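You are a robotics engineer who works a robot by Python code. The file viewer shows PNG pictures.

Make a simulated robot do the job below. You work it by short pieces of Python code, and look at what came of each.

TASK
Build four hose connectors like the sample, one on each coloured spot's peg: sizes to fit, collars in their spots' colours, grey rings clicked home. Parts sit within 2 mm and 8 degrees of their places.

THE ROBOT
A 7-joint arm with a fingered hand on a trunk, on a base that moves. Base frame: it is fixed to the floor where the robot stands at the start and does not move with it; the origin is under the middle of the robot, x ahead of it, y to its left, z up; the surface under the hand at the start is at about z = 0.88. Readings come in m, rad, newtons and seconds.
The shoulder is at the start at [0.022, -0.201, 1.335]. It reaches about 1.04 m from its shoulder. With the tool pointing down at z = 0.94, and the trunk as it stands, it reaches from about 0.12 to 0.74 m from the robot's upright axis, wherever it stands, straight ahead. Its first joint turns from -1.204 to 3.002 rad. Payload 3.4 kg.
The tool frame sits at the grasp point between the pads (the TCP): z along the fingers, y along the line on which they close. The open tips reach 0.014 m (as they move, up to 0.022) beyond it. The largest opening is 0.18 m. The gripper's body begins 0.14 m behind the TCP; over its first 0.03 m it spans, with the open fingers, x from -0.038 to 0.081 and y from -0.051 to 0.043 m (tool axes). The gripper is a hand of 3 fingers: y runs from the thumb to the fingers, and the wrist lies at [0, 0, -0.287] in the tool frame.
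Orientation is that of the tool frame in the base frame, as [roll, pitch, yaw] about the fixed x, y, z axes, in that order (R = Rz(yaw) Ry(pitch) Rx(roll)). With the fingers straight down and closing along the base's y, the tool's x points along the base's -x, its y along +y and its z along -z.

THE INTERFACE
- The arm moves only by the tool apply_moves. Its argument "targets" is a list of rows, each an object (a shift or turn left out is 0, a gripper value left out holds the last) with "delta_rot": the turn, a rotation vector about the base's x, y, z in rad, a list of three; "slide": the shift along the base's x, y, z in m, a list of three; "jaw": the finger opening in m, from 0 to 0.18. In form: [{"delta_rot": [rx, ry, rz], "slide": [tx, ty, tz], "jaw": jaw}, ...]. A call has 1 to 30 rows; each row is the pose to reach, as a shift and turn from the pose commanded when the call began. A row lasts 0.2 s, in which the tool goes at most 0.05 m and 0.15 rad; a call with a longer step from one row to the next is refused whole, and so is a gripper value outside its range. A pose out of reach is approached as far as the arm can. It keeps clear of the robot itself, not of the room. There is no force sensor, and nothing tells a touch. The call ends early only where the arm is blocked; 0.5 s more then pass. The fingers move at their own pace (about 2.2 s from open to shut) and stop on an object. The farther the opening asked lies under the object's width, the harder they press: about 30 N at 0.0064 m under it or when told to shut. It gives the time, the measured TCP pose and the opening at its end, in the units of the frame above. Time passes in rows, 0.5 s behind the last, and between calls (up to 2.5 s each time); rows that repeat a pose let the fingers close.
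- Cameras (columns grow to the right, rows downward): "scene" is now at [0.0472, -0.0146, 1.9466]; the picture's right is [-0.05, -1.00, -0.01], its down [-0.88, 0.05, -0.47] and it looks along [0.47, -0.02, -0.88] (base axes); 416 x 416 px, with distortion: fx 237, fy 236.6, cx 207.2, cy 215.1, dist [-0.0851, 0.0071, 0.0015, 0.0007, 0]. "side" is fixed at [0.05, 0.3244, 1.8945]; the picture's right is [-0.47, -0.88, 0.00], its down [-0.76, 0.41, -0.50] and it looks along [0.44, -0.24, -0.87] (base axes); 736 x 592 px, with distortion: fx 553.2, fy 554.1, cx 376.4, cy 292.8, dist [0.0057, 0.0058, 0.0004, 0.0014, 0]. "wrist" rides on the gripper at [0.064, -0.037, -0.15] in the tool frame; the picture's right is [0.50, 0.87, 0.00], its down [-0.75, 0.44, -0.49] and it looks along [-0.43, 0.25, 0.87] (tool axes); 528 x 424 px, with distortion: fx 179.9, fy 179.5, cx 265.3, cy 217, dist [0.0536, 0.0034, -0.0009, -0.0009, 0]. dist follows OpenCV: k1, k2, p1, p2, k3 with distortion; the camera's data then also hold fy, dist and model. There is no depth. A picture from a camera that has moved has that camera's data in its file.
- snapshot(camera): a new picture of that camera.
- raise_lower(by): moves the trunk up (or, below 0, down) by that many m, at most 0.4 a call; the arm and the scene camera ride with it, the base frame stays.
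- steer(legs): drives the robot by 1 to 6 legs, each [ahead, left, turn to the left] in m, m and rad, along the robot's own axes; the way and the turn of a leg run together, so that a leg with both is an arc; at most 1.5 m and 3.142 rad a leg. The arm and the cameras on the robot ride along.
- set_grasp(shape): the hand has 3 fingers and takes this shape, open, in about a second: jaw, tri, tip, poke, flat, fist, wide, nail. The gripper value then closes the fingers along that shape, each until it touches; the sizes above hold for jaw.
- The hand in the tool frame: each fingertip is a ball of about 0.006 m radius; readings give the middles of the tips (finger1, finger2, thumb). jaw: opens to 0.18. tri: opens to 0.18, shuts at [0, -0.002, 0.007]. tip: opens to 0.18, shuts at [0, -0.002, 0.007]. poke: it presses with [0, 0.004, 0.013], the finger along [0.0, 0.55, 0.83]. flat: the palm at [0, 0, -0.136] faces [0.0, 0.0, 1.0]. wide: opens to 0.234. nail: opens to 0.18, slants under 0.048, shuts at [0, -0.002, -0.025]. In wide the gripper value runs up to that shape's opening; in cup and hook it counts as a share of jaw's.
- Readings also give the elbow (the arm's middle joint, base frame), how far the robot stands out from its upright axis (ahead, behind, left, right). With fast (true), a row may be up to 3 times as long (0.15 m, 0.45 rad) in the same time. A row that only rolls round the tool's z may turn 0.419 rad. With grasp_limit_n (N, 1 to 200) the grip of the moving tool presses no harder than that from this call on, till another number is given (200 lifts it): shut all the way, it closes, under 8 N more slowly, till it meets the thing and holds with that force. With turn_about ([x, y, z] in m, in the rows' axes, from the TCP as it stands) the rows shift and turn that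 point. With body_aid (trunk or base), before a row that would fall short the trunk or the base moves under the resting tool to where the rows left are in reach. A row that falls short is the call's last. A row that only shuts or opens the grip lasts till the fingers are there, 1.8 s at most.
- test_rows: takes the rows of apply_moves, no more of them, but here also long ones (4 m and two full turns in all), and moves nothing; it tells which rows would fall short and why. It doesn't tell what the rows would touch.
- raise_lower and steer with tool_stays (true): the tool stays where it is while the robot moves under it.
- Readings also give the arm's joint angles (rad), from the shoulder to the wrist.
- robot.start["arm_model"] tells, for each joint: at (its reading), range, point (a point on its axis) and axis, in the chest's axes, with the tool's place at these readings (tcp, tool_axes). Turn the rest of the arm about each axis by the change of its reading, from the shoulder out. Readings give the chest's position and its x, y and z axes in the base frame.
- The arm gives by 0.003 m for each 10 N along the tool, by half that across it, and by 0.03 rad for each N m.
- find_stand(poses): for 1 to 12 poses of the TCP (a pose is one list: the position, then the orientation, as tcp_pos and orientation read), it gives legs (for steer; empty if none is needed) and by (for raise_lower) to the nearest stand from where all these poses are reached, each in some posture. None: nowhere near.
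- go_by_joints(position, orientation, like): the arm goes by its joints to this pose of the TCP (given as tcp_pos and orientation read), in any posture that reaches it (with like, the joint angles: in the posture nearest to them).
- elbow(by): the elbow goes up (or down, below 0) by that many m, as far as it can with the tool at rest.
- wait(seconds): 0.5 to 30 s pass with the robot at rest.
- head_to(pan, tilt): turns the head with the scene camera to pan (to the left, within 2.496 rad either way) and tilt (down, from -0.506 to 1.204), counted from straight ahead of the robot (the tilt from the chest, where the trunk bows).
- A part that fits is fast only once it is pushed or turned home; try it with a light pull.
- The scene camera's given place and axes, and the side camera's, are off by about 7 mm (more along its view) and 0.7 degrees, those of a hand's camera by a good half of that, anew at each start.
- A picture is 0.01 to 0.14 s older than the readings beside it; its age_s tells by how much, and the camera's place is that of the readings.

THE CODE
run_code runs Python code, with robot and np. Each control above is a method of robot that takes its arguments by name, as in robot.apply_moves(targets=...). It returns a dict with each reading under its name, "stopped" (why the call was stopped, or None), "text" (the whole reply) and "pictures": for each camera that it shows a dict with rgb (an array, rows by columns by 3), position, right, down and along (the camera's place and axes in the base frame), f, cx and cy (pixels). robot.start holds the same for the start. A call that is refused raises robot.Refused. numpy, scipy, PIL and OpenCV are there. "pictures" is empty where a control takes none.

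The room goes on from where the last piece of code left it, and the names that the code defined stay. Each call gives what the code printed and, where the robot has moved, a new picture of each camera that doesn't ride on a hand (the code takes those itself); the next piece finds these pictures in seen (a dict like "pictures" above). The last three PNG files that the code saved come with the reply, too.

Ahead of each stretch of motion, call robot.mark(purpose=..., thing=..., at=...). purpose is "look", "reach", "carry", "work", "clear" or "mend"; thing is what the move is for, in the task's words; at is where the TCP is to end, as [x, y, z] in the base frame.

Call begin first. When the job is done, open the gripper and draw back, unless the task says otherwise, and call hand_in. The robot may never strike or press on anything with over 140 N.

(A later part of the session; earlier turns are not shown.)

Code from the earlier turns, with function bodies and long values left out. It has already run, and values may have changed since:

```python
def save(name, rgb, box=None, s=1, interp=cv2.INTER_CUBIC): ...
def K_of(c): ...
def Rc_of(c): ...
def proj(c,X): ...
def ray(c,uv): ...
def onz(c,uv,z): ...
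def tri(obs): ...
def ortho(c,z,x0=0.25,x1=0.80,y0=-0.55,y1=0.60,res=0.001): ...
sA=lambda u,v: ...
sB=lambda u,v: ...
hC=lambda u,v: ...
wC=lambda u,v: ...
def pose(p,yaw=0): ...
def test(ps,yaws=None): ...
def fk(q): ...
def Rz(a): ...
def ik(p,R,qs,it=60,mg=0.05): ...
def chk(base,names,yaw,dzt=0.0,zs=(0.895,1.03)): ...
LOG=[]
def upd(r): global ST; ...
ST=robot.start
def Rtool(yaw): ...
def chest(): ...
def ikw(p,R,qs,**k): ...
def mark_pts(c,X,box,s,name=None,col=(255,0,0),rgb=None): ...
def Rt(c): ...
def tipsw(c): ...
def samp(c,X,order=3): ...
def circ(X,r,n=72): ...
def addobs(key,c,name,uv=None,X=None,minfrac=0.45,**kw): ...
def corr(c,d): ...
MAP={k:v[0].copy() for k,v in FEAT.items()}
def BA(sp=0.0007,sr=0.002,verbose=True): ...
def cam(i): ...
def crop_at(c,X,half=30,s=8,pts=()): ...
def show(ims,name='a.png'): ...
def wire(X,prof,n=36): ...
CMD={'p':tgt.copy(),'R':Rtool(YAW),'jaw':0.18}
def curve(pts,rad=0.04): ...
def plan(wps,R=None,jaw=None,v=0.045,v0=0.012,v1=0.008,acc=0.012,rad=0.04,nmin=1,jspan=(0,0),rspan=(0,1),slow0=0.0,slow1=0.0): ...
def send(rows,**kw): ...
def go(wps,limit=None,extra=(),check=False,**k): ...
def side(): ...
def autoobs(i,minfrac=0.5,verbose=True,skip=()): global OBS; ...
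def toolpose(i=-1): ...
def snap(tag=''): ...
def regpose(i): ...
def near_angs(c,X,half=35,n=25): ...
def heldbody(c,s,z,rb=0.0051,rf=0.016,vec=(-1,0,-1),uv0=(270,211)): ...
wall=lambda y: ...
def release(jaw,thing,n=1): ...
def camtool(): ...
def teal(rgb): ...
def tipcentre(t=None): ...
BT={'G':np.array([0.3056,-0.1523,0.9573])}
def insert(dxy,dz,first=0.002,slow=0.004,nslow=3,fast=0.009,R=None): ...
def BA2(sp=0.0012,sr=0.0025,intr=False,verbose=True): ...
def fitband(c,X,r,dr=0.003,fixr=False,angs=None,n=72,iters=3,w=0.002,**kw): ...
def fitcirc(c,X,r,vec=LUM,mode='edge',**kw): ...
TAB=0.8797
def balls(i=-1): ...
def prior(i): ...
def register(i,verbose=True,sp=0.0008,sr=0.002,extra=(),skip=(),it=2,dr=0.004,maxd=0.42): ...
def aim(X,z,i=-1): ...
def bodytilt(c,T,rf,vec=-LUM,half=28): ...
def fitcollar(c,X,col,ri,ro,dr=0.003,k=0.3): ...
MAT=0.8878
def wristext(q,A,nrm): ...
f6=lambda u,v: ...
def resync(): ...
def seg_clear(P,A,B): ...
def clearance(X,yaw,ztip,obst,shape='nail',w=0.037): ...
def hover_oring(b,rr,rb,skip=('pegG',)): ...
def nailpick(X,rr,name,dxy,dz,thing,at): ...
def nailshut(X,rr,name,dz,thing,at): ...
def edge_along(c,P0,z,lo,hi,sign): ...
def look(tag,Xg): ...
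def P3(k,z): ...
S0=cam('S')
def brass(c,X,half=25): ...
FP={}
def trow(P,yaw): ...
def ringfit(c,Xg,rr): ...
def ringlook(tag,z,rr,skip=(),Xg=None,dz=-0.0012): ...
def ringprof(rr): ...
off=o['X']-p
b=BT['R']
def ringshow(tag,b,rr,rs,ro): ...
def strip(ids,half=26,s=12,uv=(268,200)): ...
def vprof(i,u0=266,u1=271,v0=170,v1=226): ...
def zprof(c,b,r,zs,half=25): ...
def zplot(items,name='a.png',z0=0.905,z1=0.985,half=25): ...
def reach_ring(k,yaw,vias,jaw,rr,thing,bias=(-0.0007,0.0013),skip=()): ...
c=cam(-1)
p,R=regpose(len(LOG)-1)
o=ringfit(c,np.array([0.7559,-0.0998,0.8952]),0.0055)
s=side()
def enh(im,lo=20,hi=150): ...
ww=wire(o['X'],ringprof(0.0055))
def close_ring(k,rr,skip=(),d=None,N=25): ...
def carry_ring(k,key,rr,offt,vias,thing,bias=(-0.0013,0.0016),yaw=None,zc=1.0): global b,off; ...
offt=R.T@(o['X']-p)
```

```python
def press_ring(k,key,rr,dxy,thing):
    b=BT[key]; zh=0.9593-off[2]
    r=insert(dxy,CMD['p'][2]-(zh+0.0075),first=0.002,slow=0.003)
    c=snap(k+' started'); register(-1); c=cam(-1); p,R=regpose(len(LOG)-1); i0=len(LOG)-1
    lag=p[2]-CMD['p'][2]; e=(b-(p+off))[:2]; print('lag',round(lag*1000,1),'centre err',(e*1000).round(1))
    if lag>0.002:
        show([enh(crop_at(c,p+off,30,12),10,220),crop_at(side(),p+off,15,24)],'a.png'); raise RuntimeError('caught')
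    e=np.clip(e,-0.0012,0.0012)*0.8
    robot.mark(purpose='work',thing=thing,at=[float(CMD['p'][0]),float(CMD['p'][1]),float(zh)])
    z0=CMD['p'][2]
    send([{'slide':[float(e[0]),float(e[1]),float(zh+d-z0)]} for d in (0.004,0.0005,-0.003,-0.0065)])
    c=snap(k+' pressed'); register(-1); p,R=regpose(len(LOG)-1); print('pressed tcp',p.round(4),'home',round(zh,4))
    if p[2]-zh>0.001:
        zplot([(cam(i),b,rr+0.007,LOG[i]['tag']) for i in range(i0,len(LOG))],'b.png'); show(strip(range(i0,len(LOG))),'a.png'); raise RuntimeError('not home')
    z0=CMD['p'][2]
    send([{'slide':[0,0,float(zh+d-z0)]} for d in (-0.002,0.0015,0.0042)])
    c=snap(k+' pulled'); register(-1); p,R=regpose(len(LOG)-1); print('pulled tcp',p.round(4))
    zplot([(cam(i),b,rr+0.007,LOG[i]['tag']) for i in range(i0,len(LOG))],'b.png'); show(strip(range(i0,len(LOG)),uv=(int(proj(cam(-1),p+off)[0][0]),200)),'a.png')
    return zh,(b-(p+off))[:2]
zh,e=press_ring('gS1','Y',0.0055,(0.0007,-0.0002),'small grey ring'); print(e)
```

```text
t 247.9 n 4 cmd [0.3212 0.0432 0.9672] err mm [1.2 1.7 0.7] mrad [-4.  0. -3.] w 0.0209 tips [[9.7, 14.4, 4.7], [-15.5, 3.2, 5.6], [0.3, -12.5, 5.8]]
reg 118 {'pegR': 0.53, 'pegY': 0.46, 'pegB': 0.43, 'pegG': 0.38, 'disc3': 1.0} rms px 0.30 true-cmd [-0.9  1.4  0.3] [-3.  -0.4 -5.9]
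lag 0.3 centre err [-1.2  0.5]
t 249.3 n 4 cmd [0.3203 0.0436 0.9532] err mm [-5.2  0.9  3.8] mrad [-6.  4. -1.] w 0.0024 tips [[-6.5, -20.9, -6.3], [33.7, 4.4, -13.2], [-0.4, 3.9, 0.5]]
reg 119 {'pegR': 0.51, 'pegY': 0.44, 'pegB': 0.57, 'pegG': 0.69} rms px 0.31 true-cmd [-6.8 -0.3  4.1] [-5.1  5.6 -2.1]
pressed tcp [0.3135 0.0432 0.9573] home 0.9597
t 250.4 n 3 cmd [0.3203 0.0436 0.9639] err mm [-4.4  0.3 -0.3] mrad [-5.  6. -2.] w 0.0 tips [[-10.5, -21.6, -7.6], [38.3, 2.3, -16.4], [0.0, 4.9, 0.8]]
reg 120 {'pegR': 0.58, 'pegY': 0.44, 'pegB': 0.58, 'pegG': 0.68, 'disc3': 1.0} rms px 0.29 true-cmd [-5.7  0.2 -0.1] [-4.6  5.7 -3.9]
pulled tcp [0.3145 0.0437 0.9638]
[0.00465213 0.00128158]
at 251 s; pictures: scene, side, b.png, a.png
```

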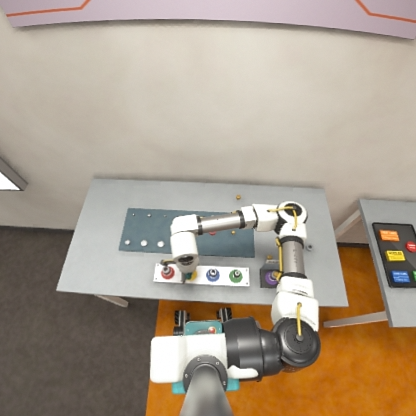

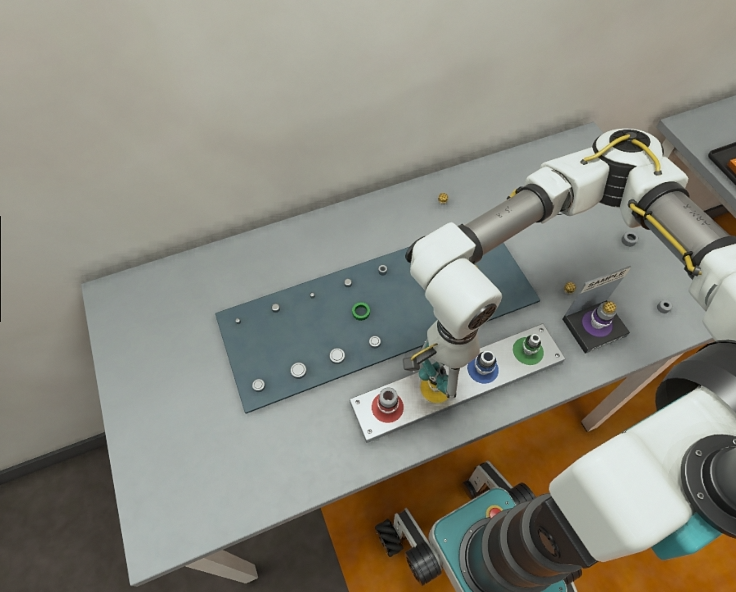

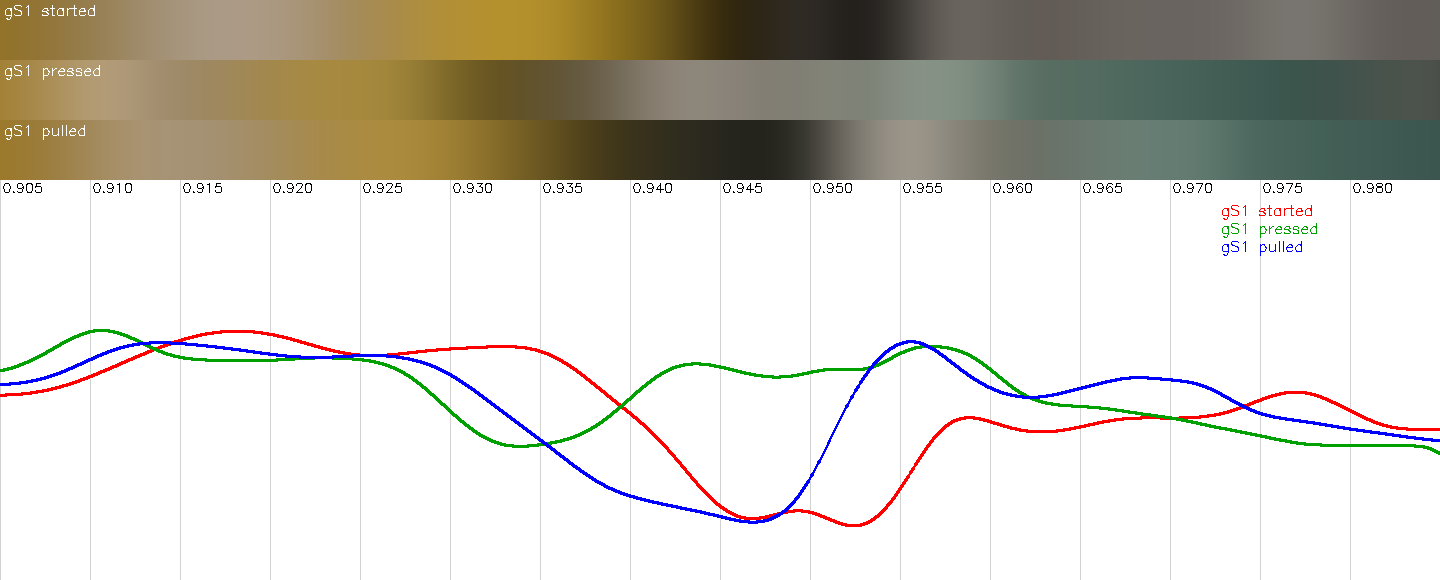

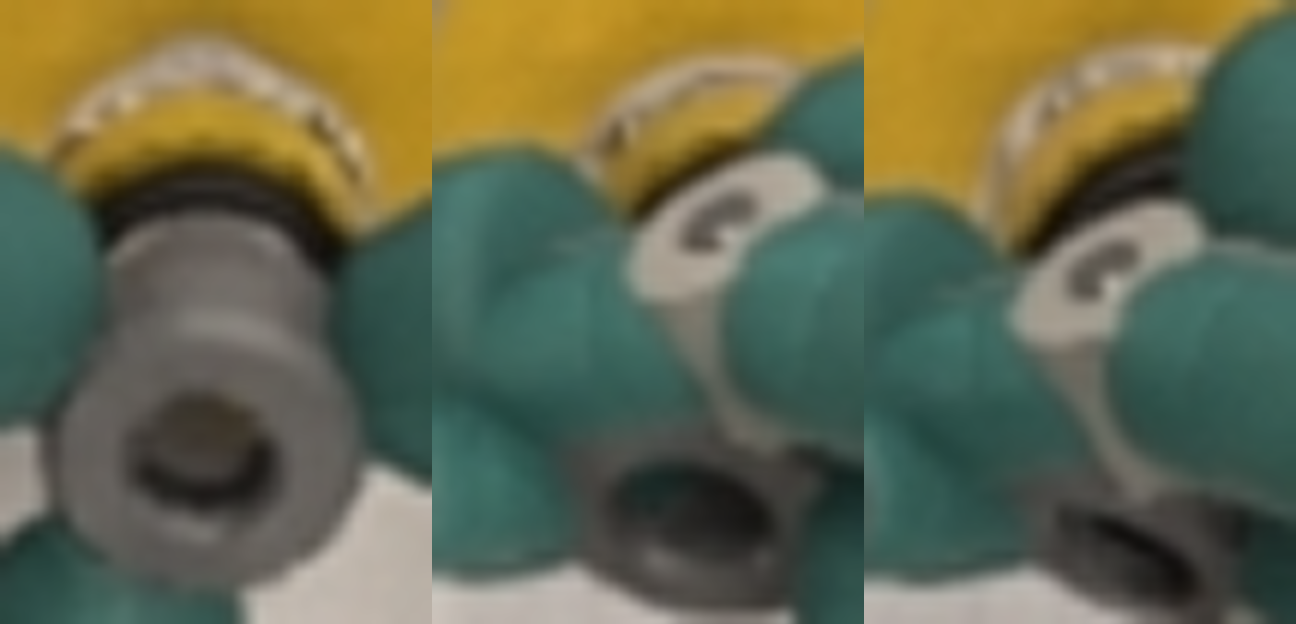

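```python
c=snap('mishap'); register(-1); c=cam(-1); s=side(); p,R=regpose(len(LOG)-1)
print(p,(p+np.array(ST['fingertips'])@R.T).round(4),b)
save('a.png',enh(c['rgb'],5,220),(148,110,388,320),6)
ww=wire(b,[(0,0.0085),(0.9418-0.9575,0.0118)])
show([enh(crop_at(cam(i),b,36,7,ww+balls(i)),5,200) for i in (118,119,len(LOG)-1)],'b.png')
show([crop_at(s,b,32,12),crop_at(s,b,32,12,ww)],'c.png')
```

```text
reg 121 {'pegR': 0.54, 'pegY': 0.39, 'pegB': 0.58, 'pegG': 0.64, 'disc3': 1.0} rms px 0.29 true-cmd [-5.5  0.1  0. ] [-4.1  4.6 -3.7]
[0.31478737 0.04369061 0.9639103 ] [[0.2908 0.0434 0.9716]
 [0.3333 0.0774 0.9801]
 [0.3192 0.0416 0.9631]] [0.32483676 0.04613385 0.9575    ]
at 251 s; pictures: a.png, b.png, c.png
```

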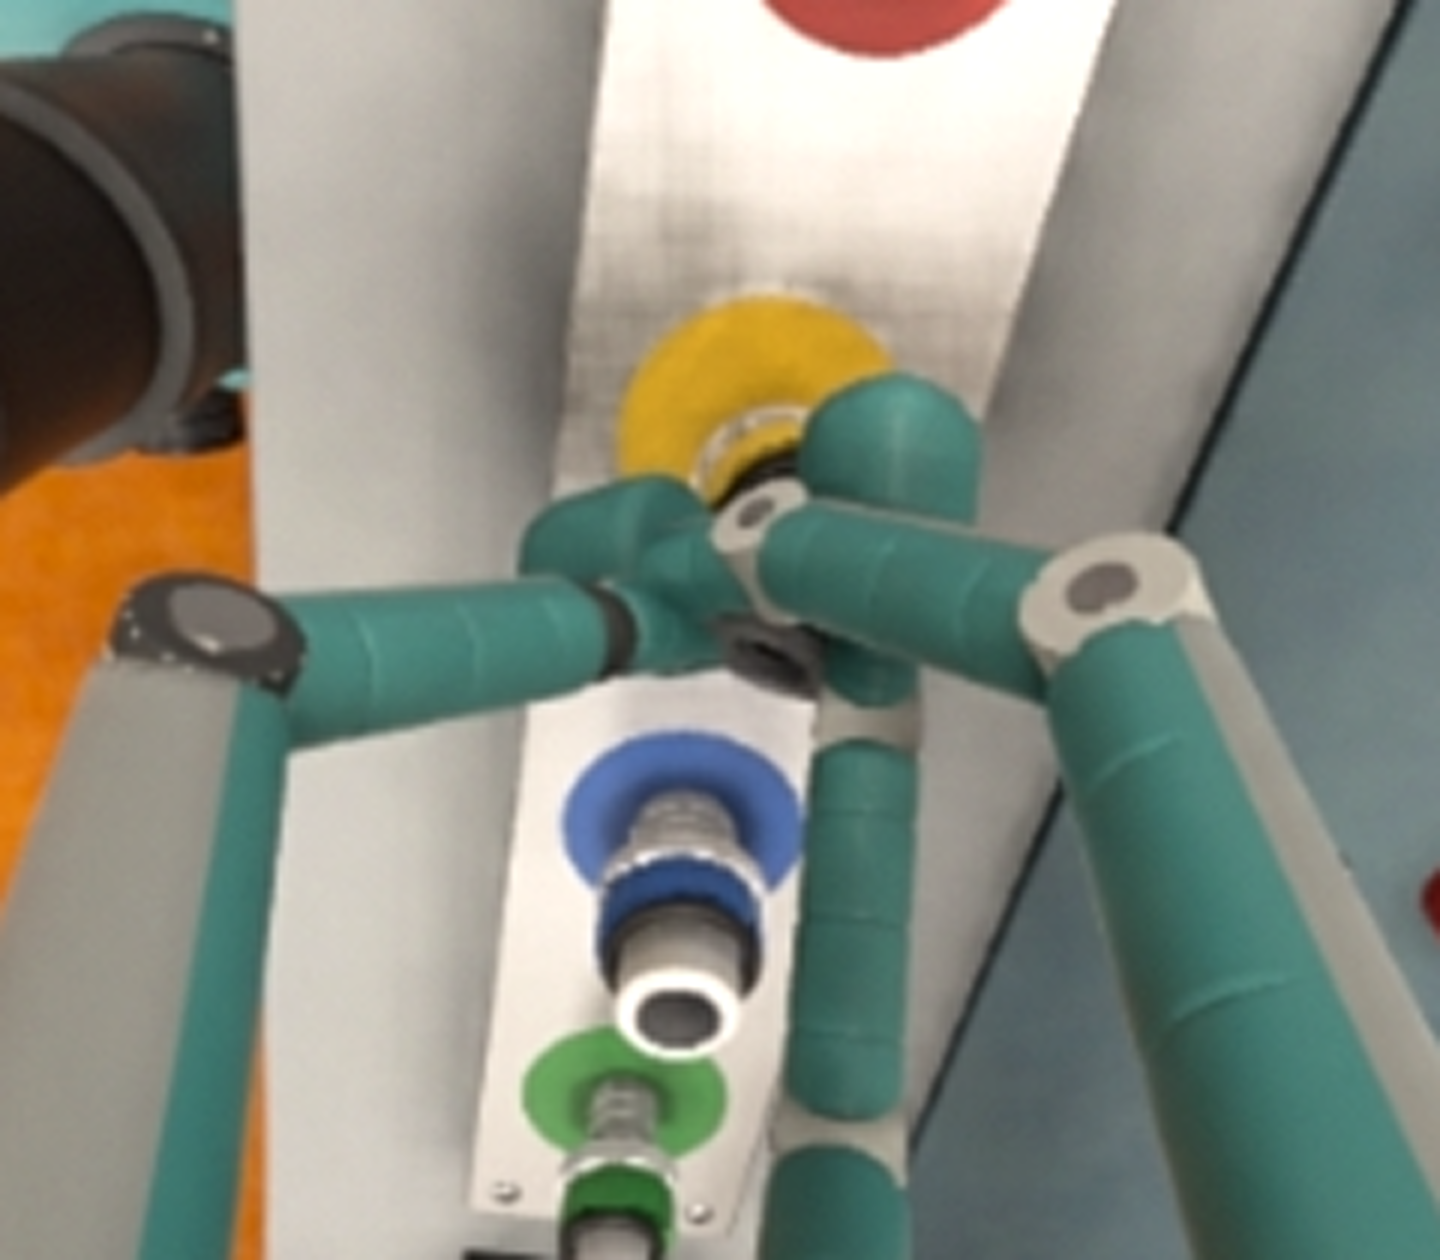

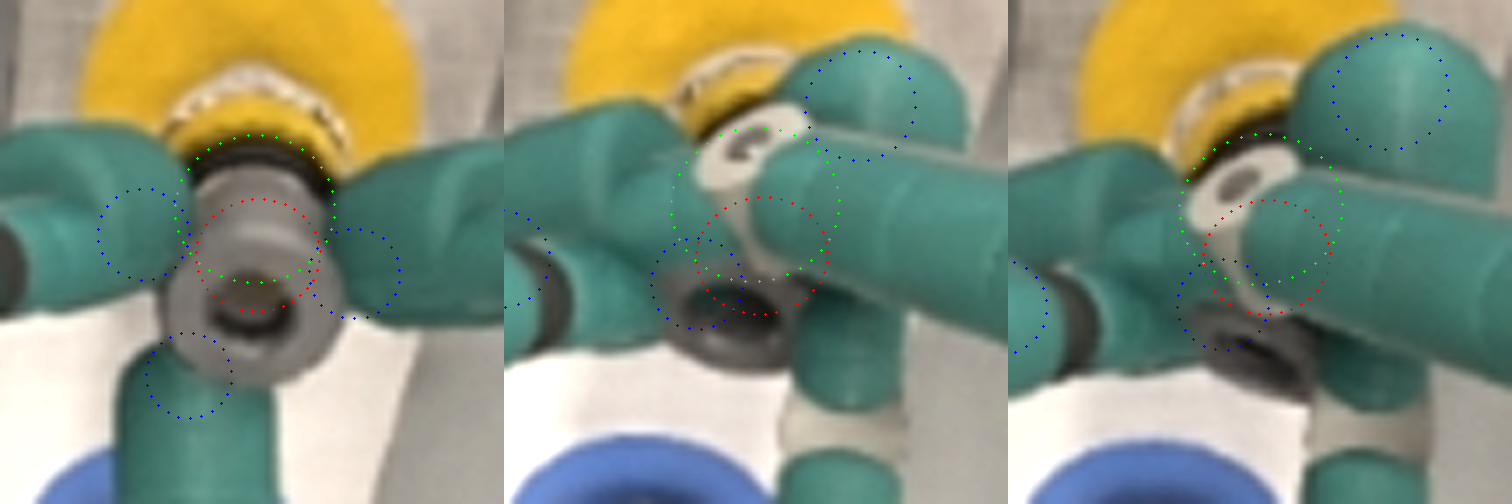

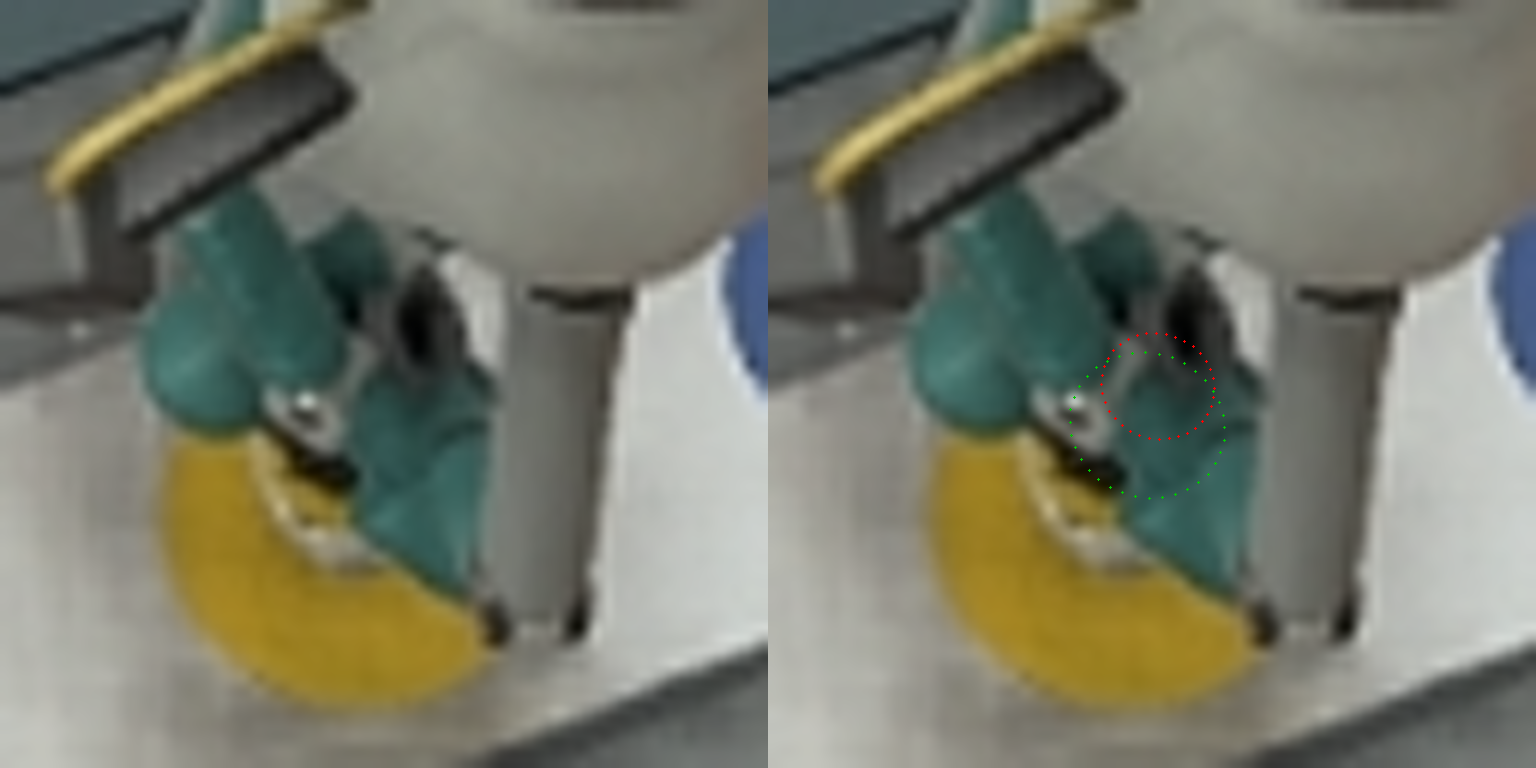

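```python
us,vs=np.round(proj(s,b)[0]).astype(int)
uv_s=np.array([us-32+420/12-0.5,vs-32+325/12-0.5]); uv_w=np.array([148+772/6-0.5,110+655/6-0.5])
T,e=tri([(c,uv_w),(s,uv_s)]); print(T,e,R.T@(T-p))
sc=dict(robot.snapshot(camera='scene')['pictures']['scene'])
show([enh(crop_at(c,T,20,20),5,150),enh(crop_at(s,T,16,25),5,170)],'a.png')
show([crop_at(sc,T,20,20),enh(crop_at(cam(119),T,20,20),5,150)],'b.png')
print(ST['text'])
```

```text
[0.32310331 0.04499941 0.98178556] [array([0.6, 0.7]), array([-0.1,  0.4])] [ 0.00462509  0.00692208 -0.01791887]
time_s: 250.4
tcp_pos: [0.3159, 0.0439, 0.9636]
orientation: [-3.138, 0.007, 1.132]
width: 0.0
shape: jaw
fingertips: [[-0.0105, -0.0216, -0.0076], [0.0383, 0.0023, -0.0164], [0.0, 0.0049, 0.0008]]
joint angles: [1.346, 0.34, -1.574, 2.051, -1.794, 1.607, -0.99]
elbow: [0.3987, -0.2981, 1.2452]
joints allow a turn about the tool's z of: [4.189, -1.92]
trunk travel left (down, up): [-0.437, 0.105]
robot x, y, heading: [0.0133, 0.0018, 0.004]
stands out: [0.46, 0.272, 0.246, 0.362]
chest position: [0.0183, -0.004, 1.3338]
chest axes: [[1.0, 0.005, -0.0083], [-0.005, 1.0, 0.0034], [0.0083, -0.0034, 1.0]]
head pan, tilt: [-0.051, 1.08]
at 251 s; pictures: a.png, b.png
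```

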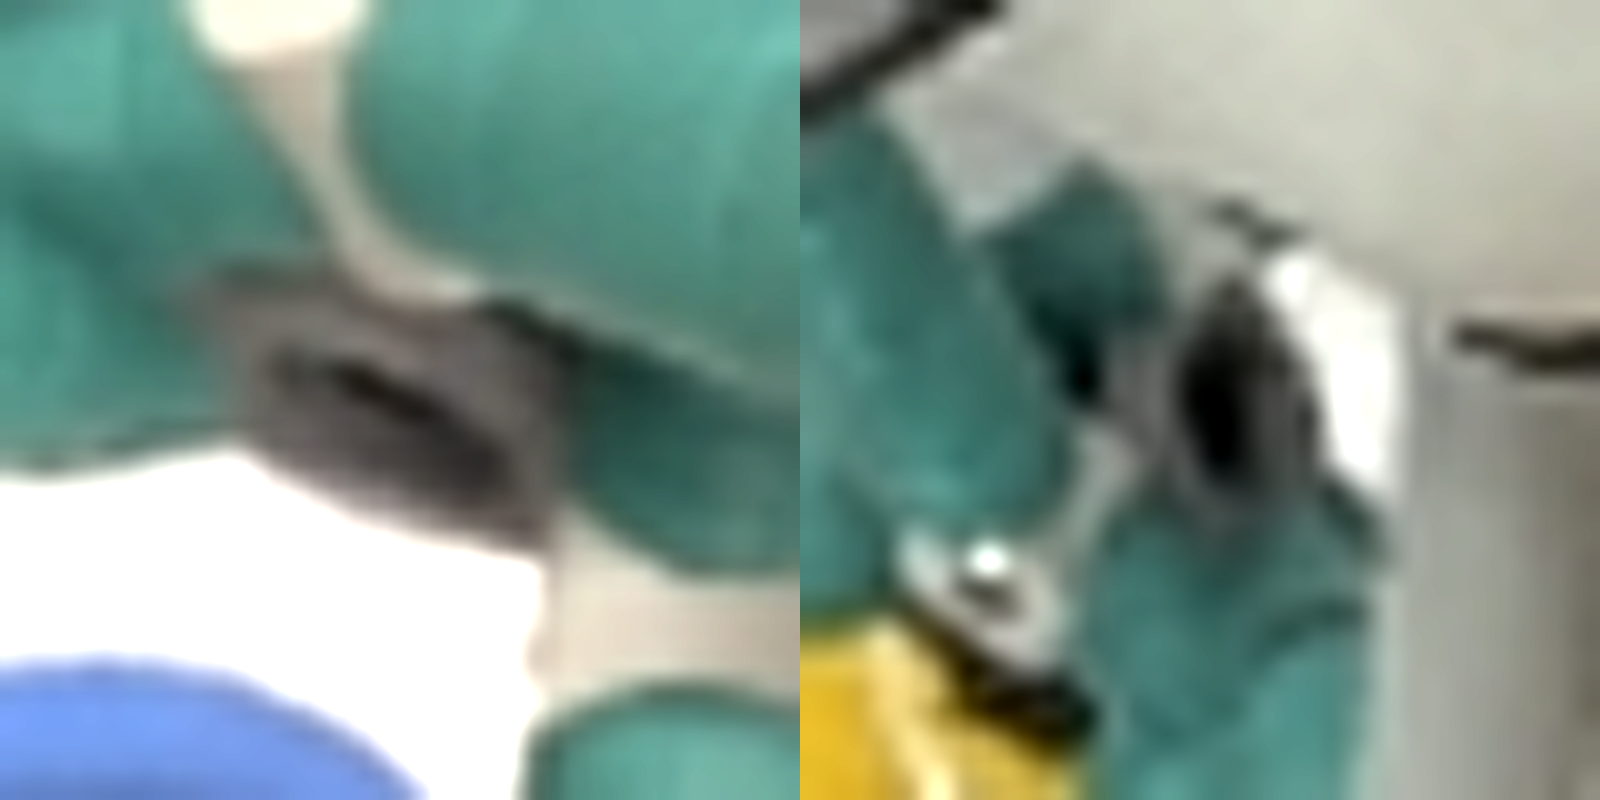

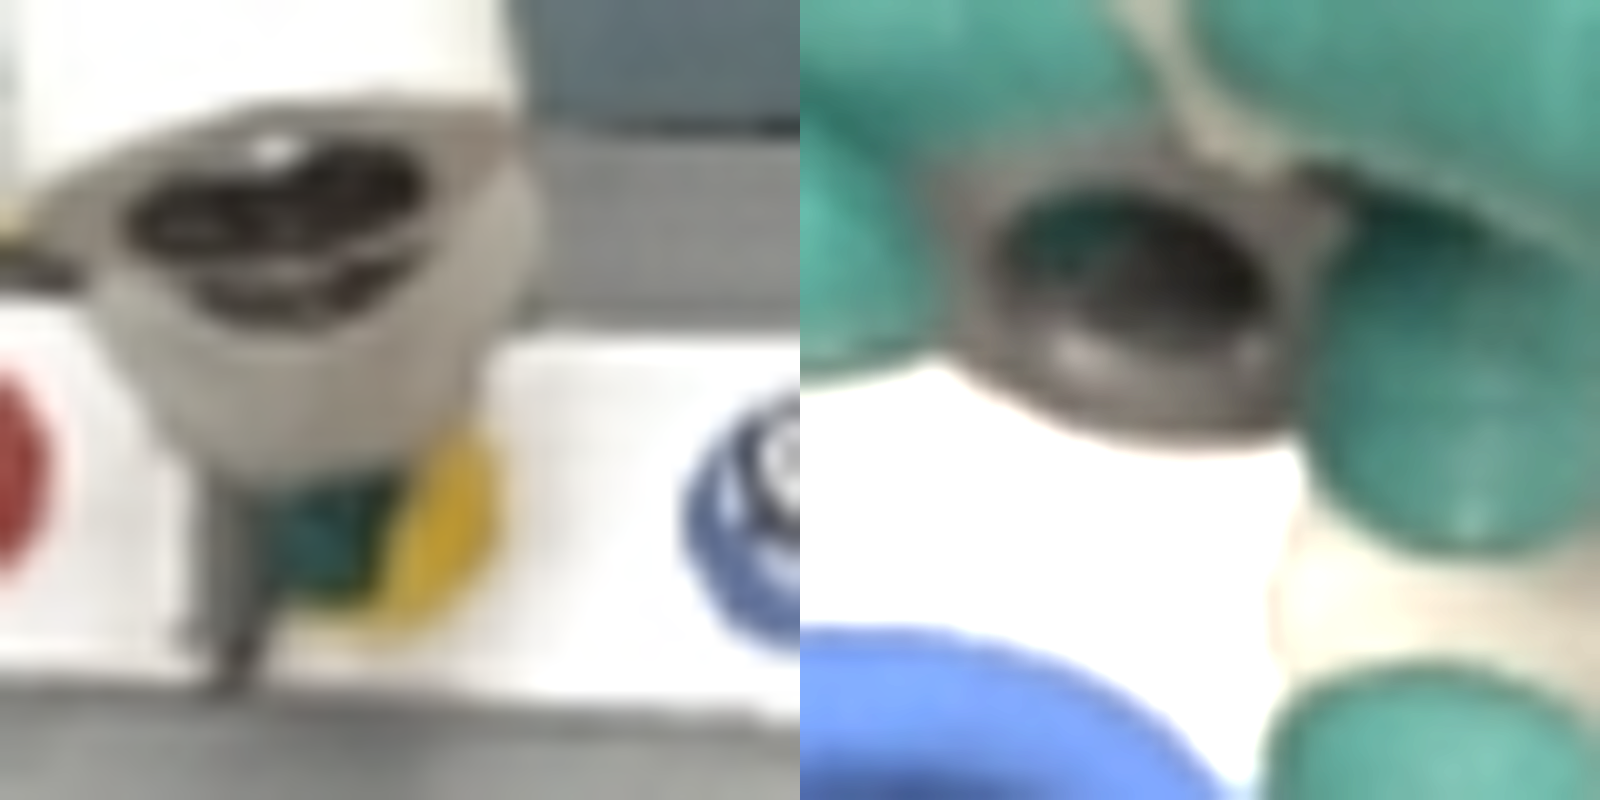

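```python
print({k:MAP[k].round(3) for k in MAP if k[0] in 'dm'})
print('drift 120->121',np.abs(LOG[120]['rgb'][200:235,255:295].astype(float)-LOG[121]['rgb'][200:235,255:295]).mean())
robot.mark(purpose='mend',thing='small grey ring',at=[0.56,0.215,0.898])
go([np.r_[CMD['p'][:2],0.987],[0.42,0.10,0.985],[0.56,0.215,0.93],[0.56,0.215,MAT+0.011]],v=0.04,v0=0.008,v1=0.005,acc=0.008,rad=0.03,check=True)
c=snap('over mat'); register(-1); c=cam(-1); s=side(); p,R=regpose(len(LOG)-1)
save('a.png',enh(c['rgb'],5,200),(148,110,388,320),5)
show([crop_at(s,p,40,10)],'b.png')
```

```text
{'disc0': array([0.49 , 0.342, 0.897]), 'disc1': array([0.482, 0.263, 0.897]), 'disc2': array([0.474, 0.183, 0.897]), 'disc3': array([0.466, 0.103, 0.897]), 'mFR': array([ 0.618, -0.272,  0.887]), 'mNR': array([ 0.392, -0.25 ,  0.887]), 'mFL': array([0.68 , 0.363, 0.887]), 'mNL': array([0.454, 0.385, 0.887])}
drift 120->121 5.793095238095238
t 254.6 n 13 cmd [0.56   0.215  0.8988] err mm [0.1 1.3 0.4] mrad [ 0.  1. -2.] w 0.0 tips [[2.2, -12.5, 4.4], [15.2, 3.1, 1.7], [-0.3, 6.6, 4.3]]
reg 122 {'pegR': 0.62, 'pegY': 0.72, 'disc1': 1.0} rms px 0.29 true-cmd [-1.9  1.4  0.8] [-5.5  0.1 -3.8]
at 255 s; pictures: scene, side, a.png, b.png
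```

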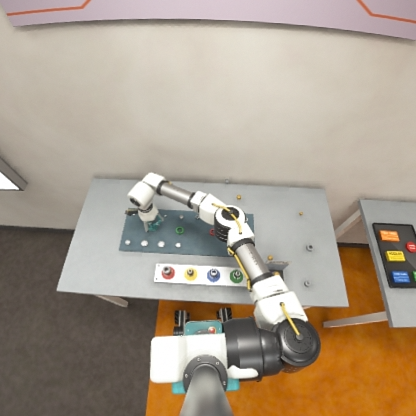

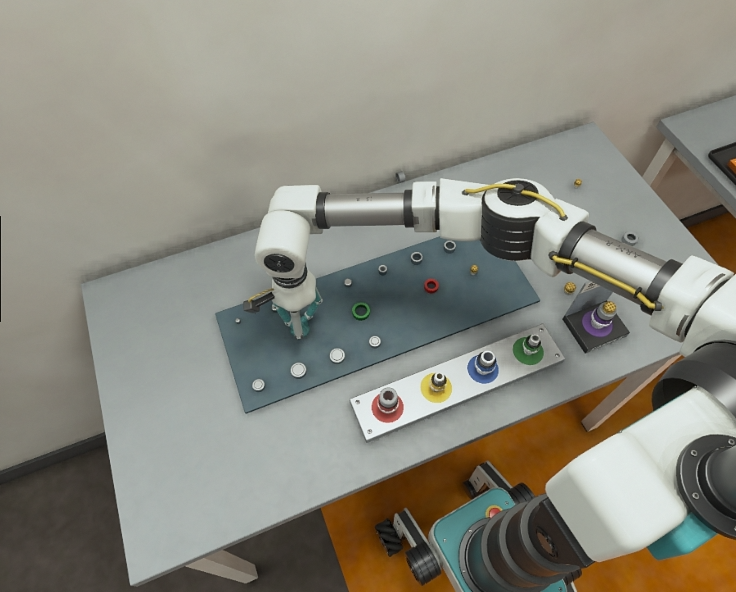

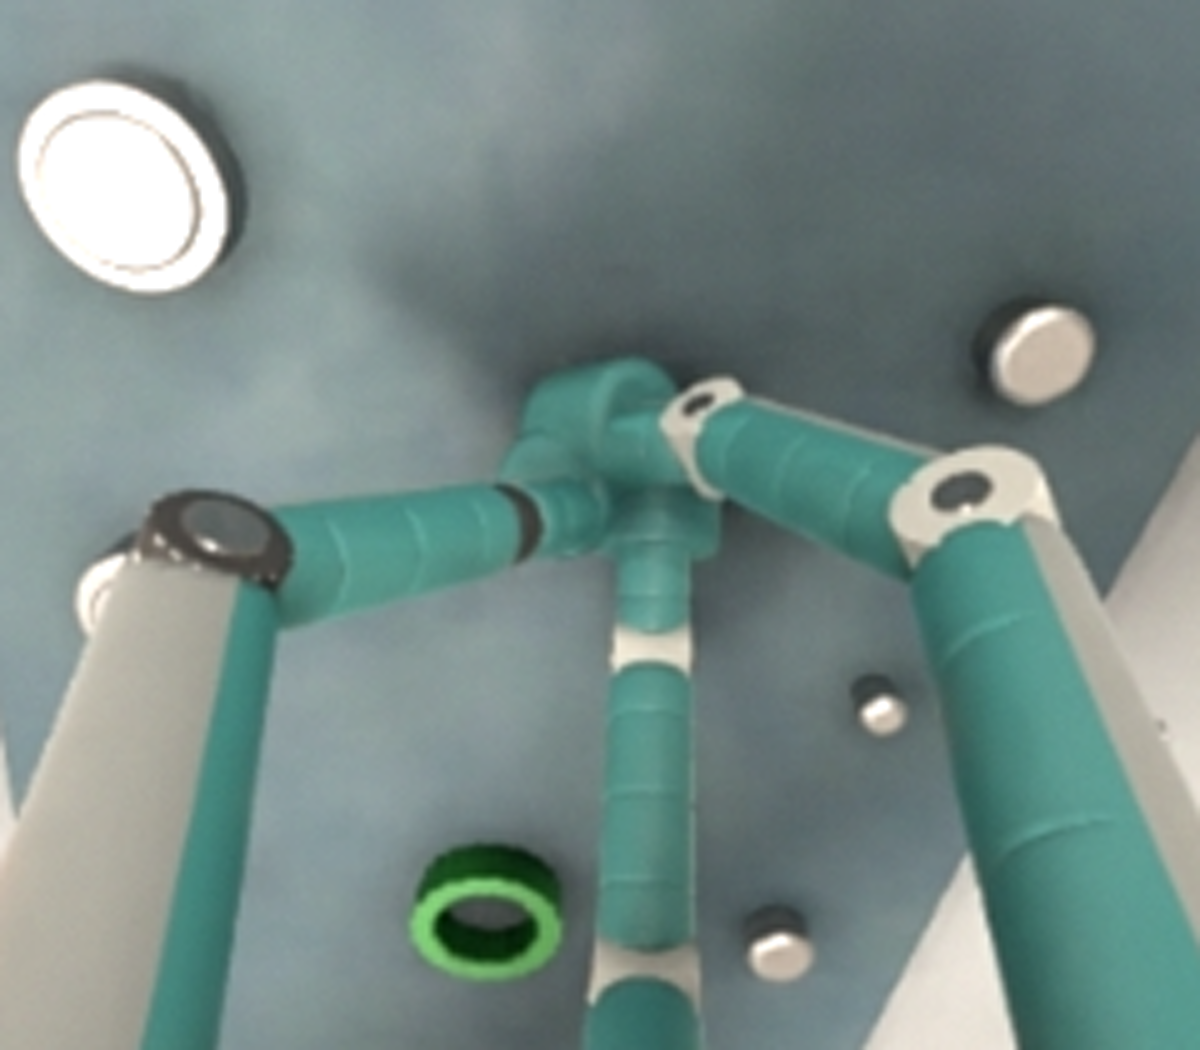

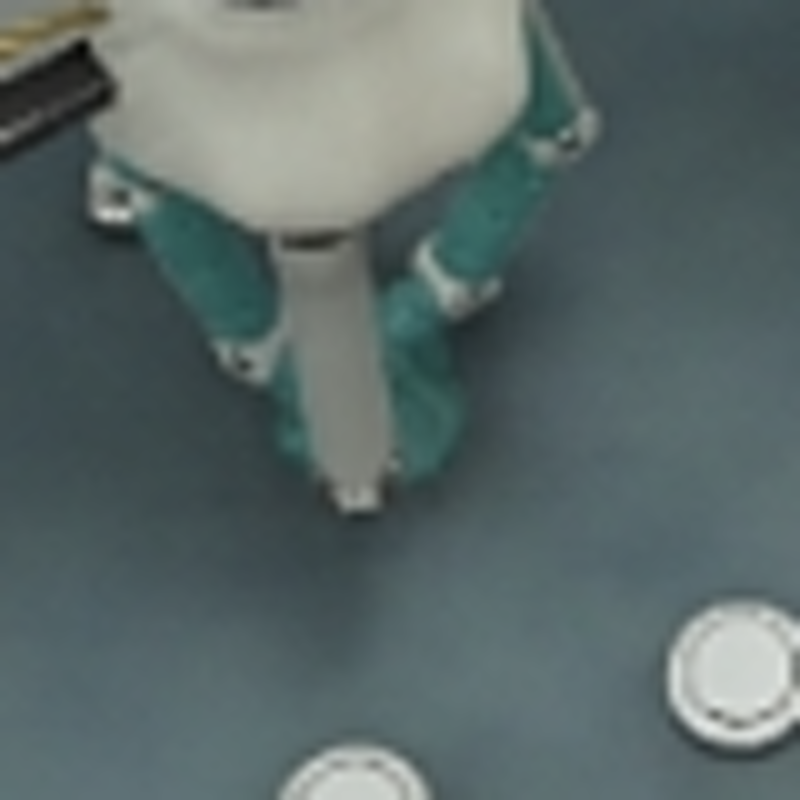

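```python
s=side(); sc=dict(robot.snapshot(camera='scene')['pictures']['scene'])
save('a.png',s['rgb'],(330,140,720,440),4)
Xw=onz(s,[(401,176)],TAB+0.011)[0]; print(Xw,'wall x',0.096*Xw[1]+0.854)
print(proj(c,Xw),proj(sc,Xw))
show([enh(crop_at(s,Xw,14,20),40,190),enh(crop_at(sc,Xw,14,20),40,230),enh(crop_at(c,Xw,14,20),20,200)],'b.png')
save('c.png',c['rgb'],s=2.5)
```

```text
[ 0.82483714 -0.15912144  0.8907    ] wall x 0.8387243415453308
[[389.57782271 391.52027441]] [[229.22115777 181.15039535]]
at 255 s; pictures: a.png, b.png, c.png
```

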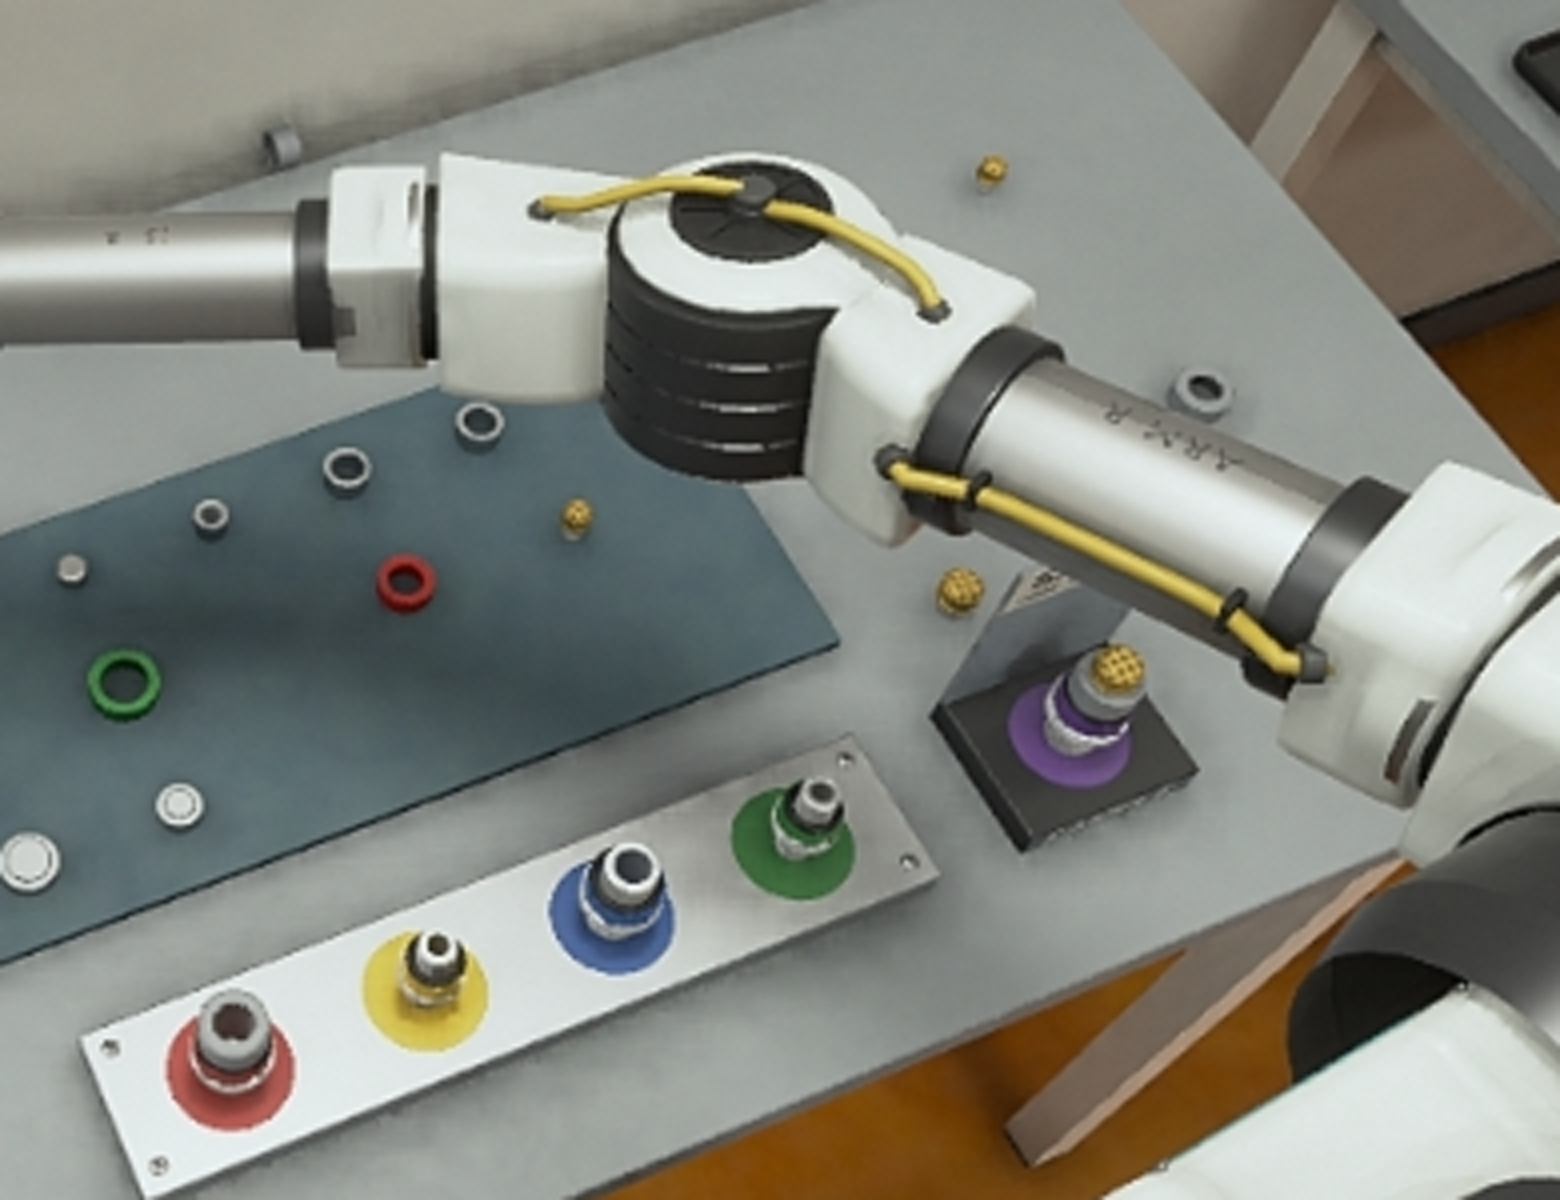

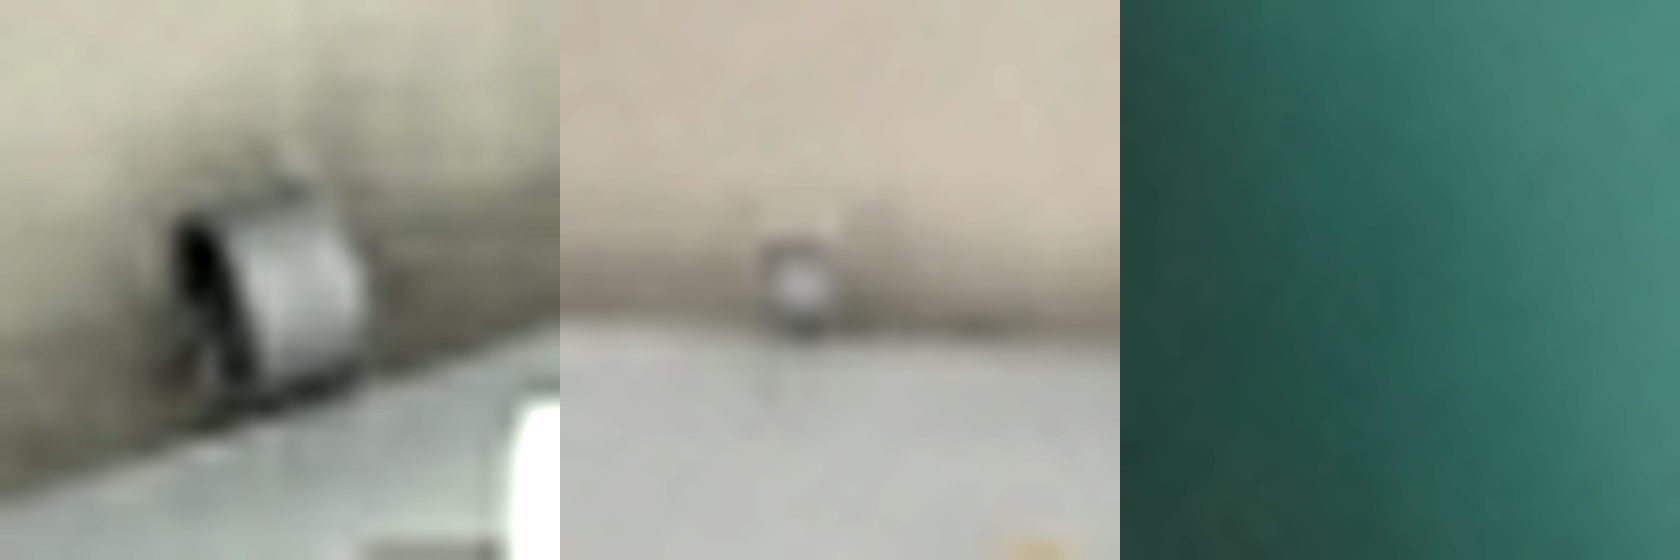

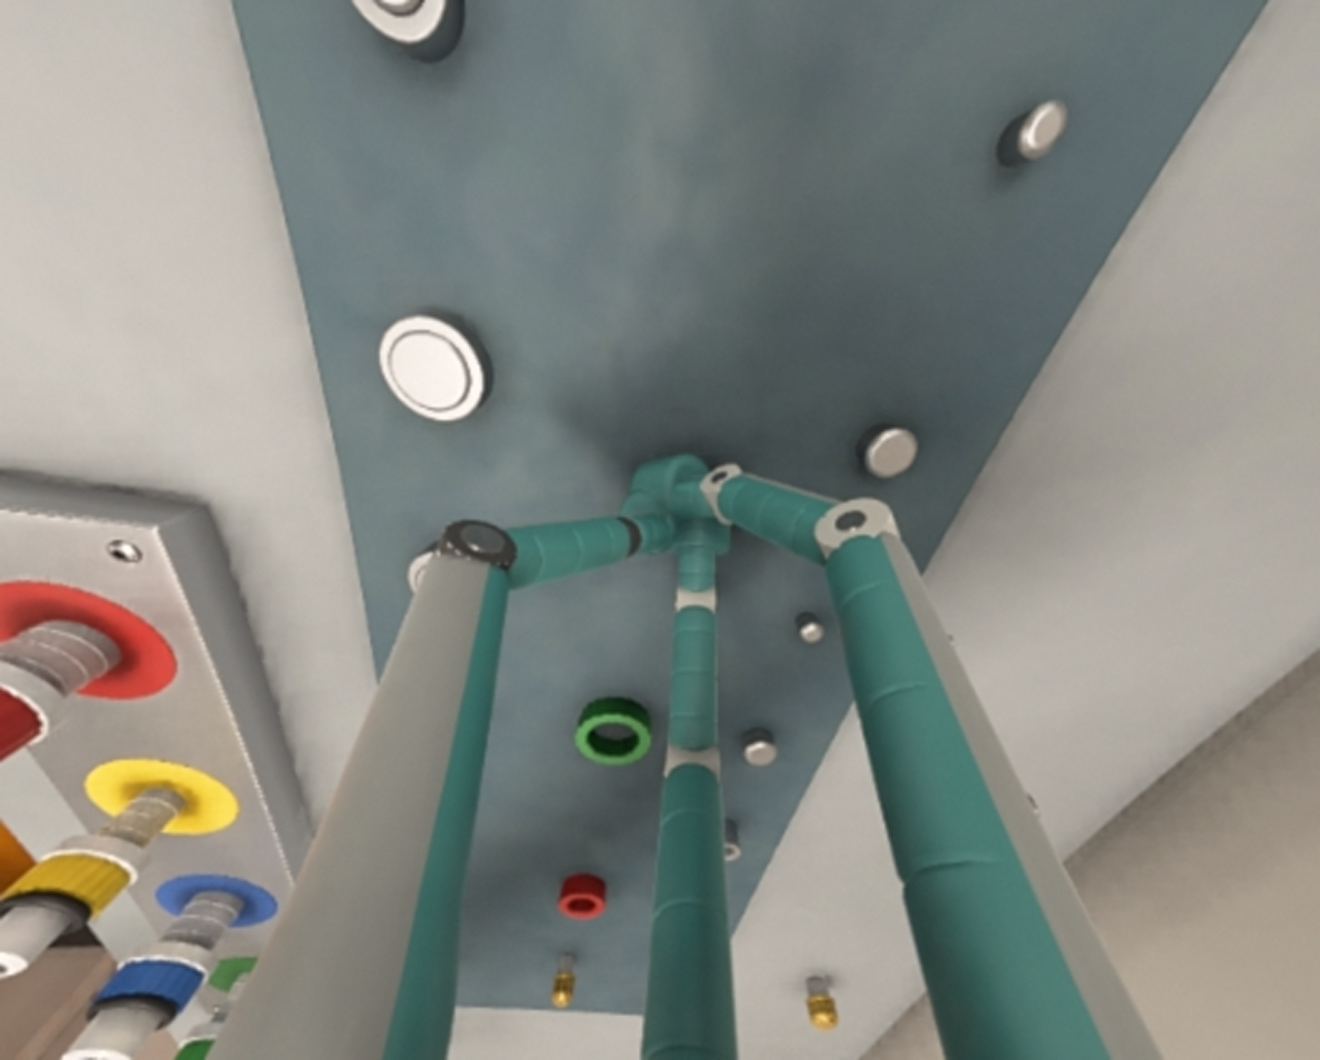

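```python
obs=[]
for nm,c_ in [('S',S0)]+[(i,cam(i)) for i in (0,1,85,107,108,115,116,122)]:
    b_=brass(c_,FP['fL1'],25 if nm!='S' else 10)
    if b_: obs.append((c_,b_[0],nm,b_[1]))
print([(o_[2],int(o_[3]),(o_[1]-proj(o_[0],FP['fL1'])[0]).round(1).tolist()) for o_ in obs])
def sprof(rh): return [(0.0055,rh-0.0005),(-0.0035,rh),(-0.0055,rh+0.0008),(-0.0175,rh-0.0021)]
show([crop_at(cam(i),FP['fL1']-[0,0,0.004],18,11,wire(FP['fL1'],sprof(0.0102))) for i in (106,115,116,122)],'a.png')
show([enh(crop_at(cam(i),[0.845,-0.16,0.88],90,4),20,200) for i in (106,115)],'b.png')
```

```text
[('S', 74, [0.0, 0.1]), (0, 50, [0.1, -0.0]), (1, 87, [-0.1, -0.1]), (85, 186, [0.4, 0.1]), (115, 342, [1.2, -0.6]), (116, 345, [0.5, -1.2]), (122, 138, [0.7, 1.6])]
at 255 s; pictures: a.png, b.png
```

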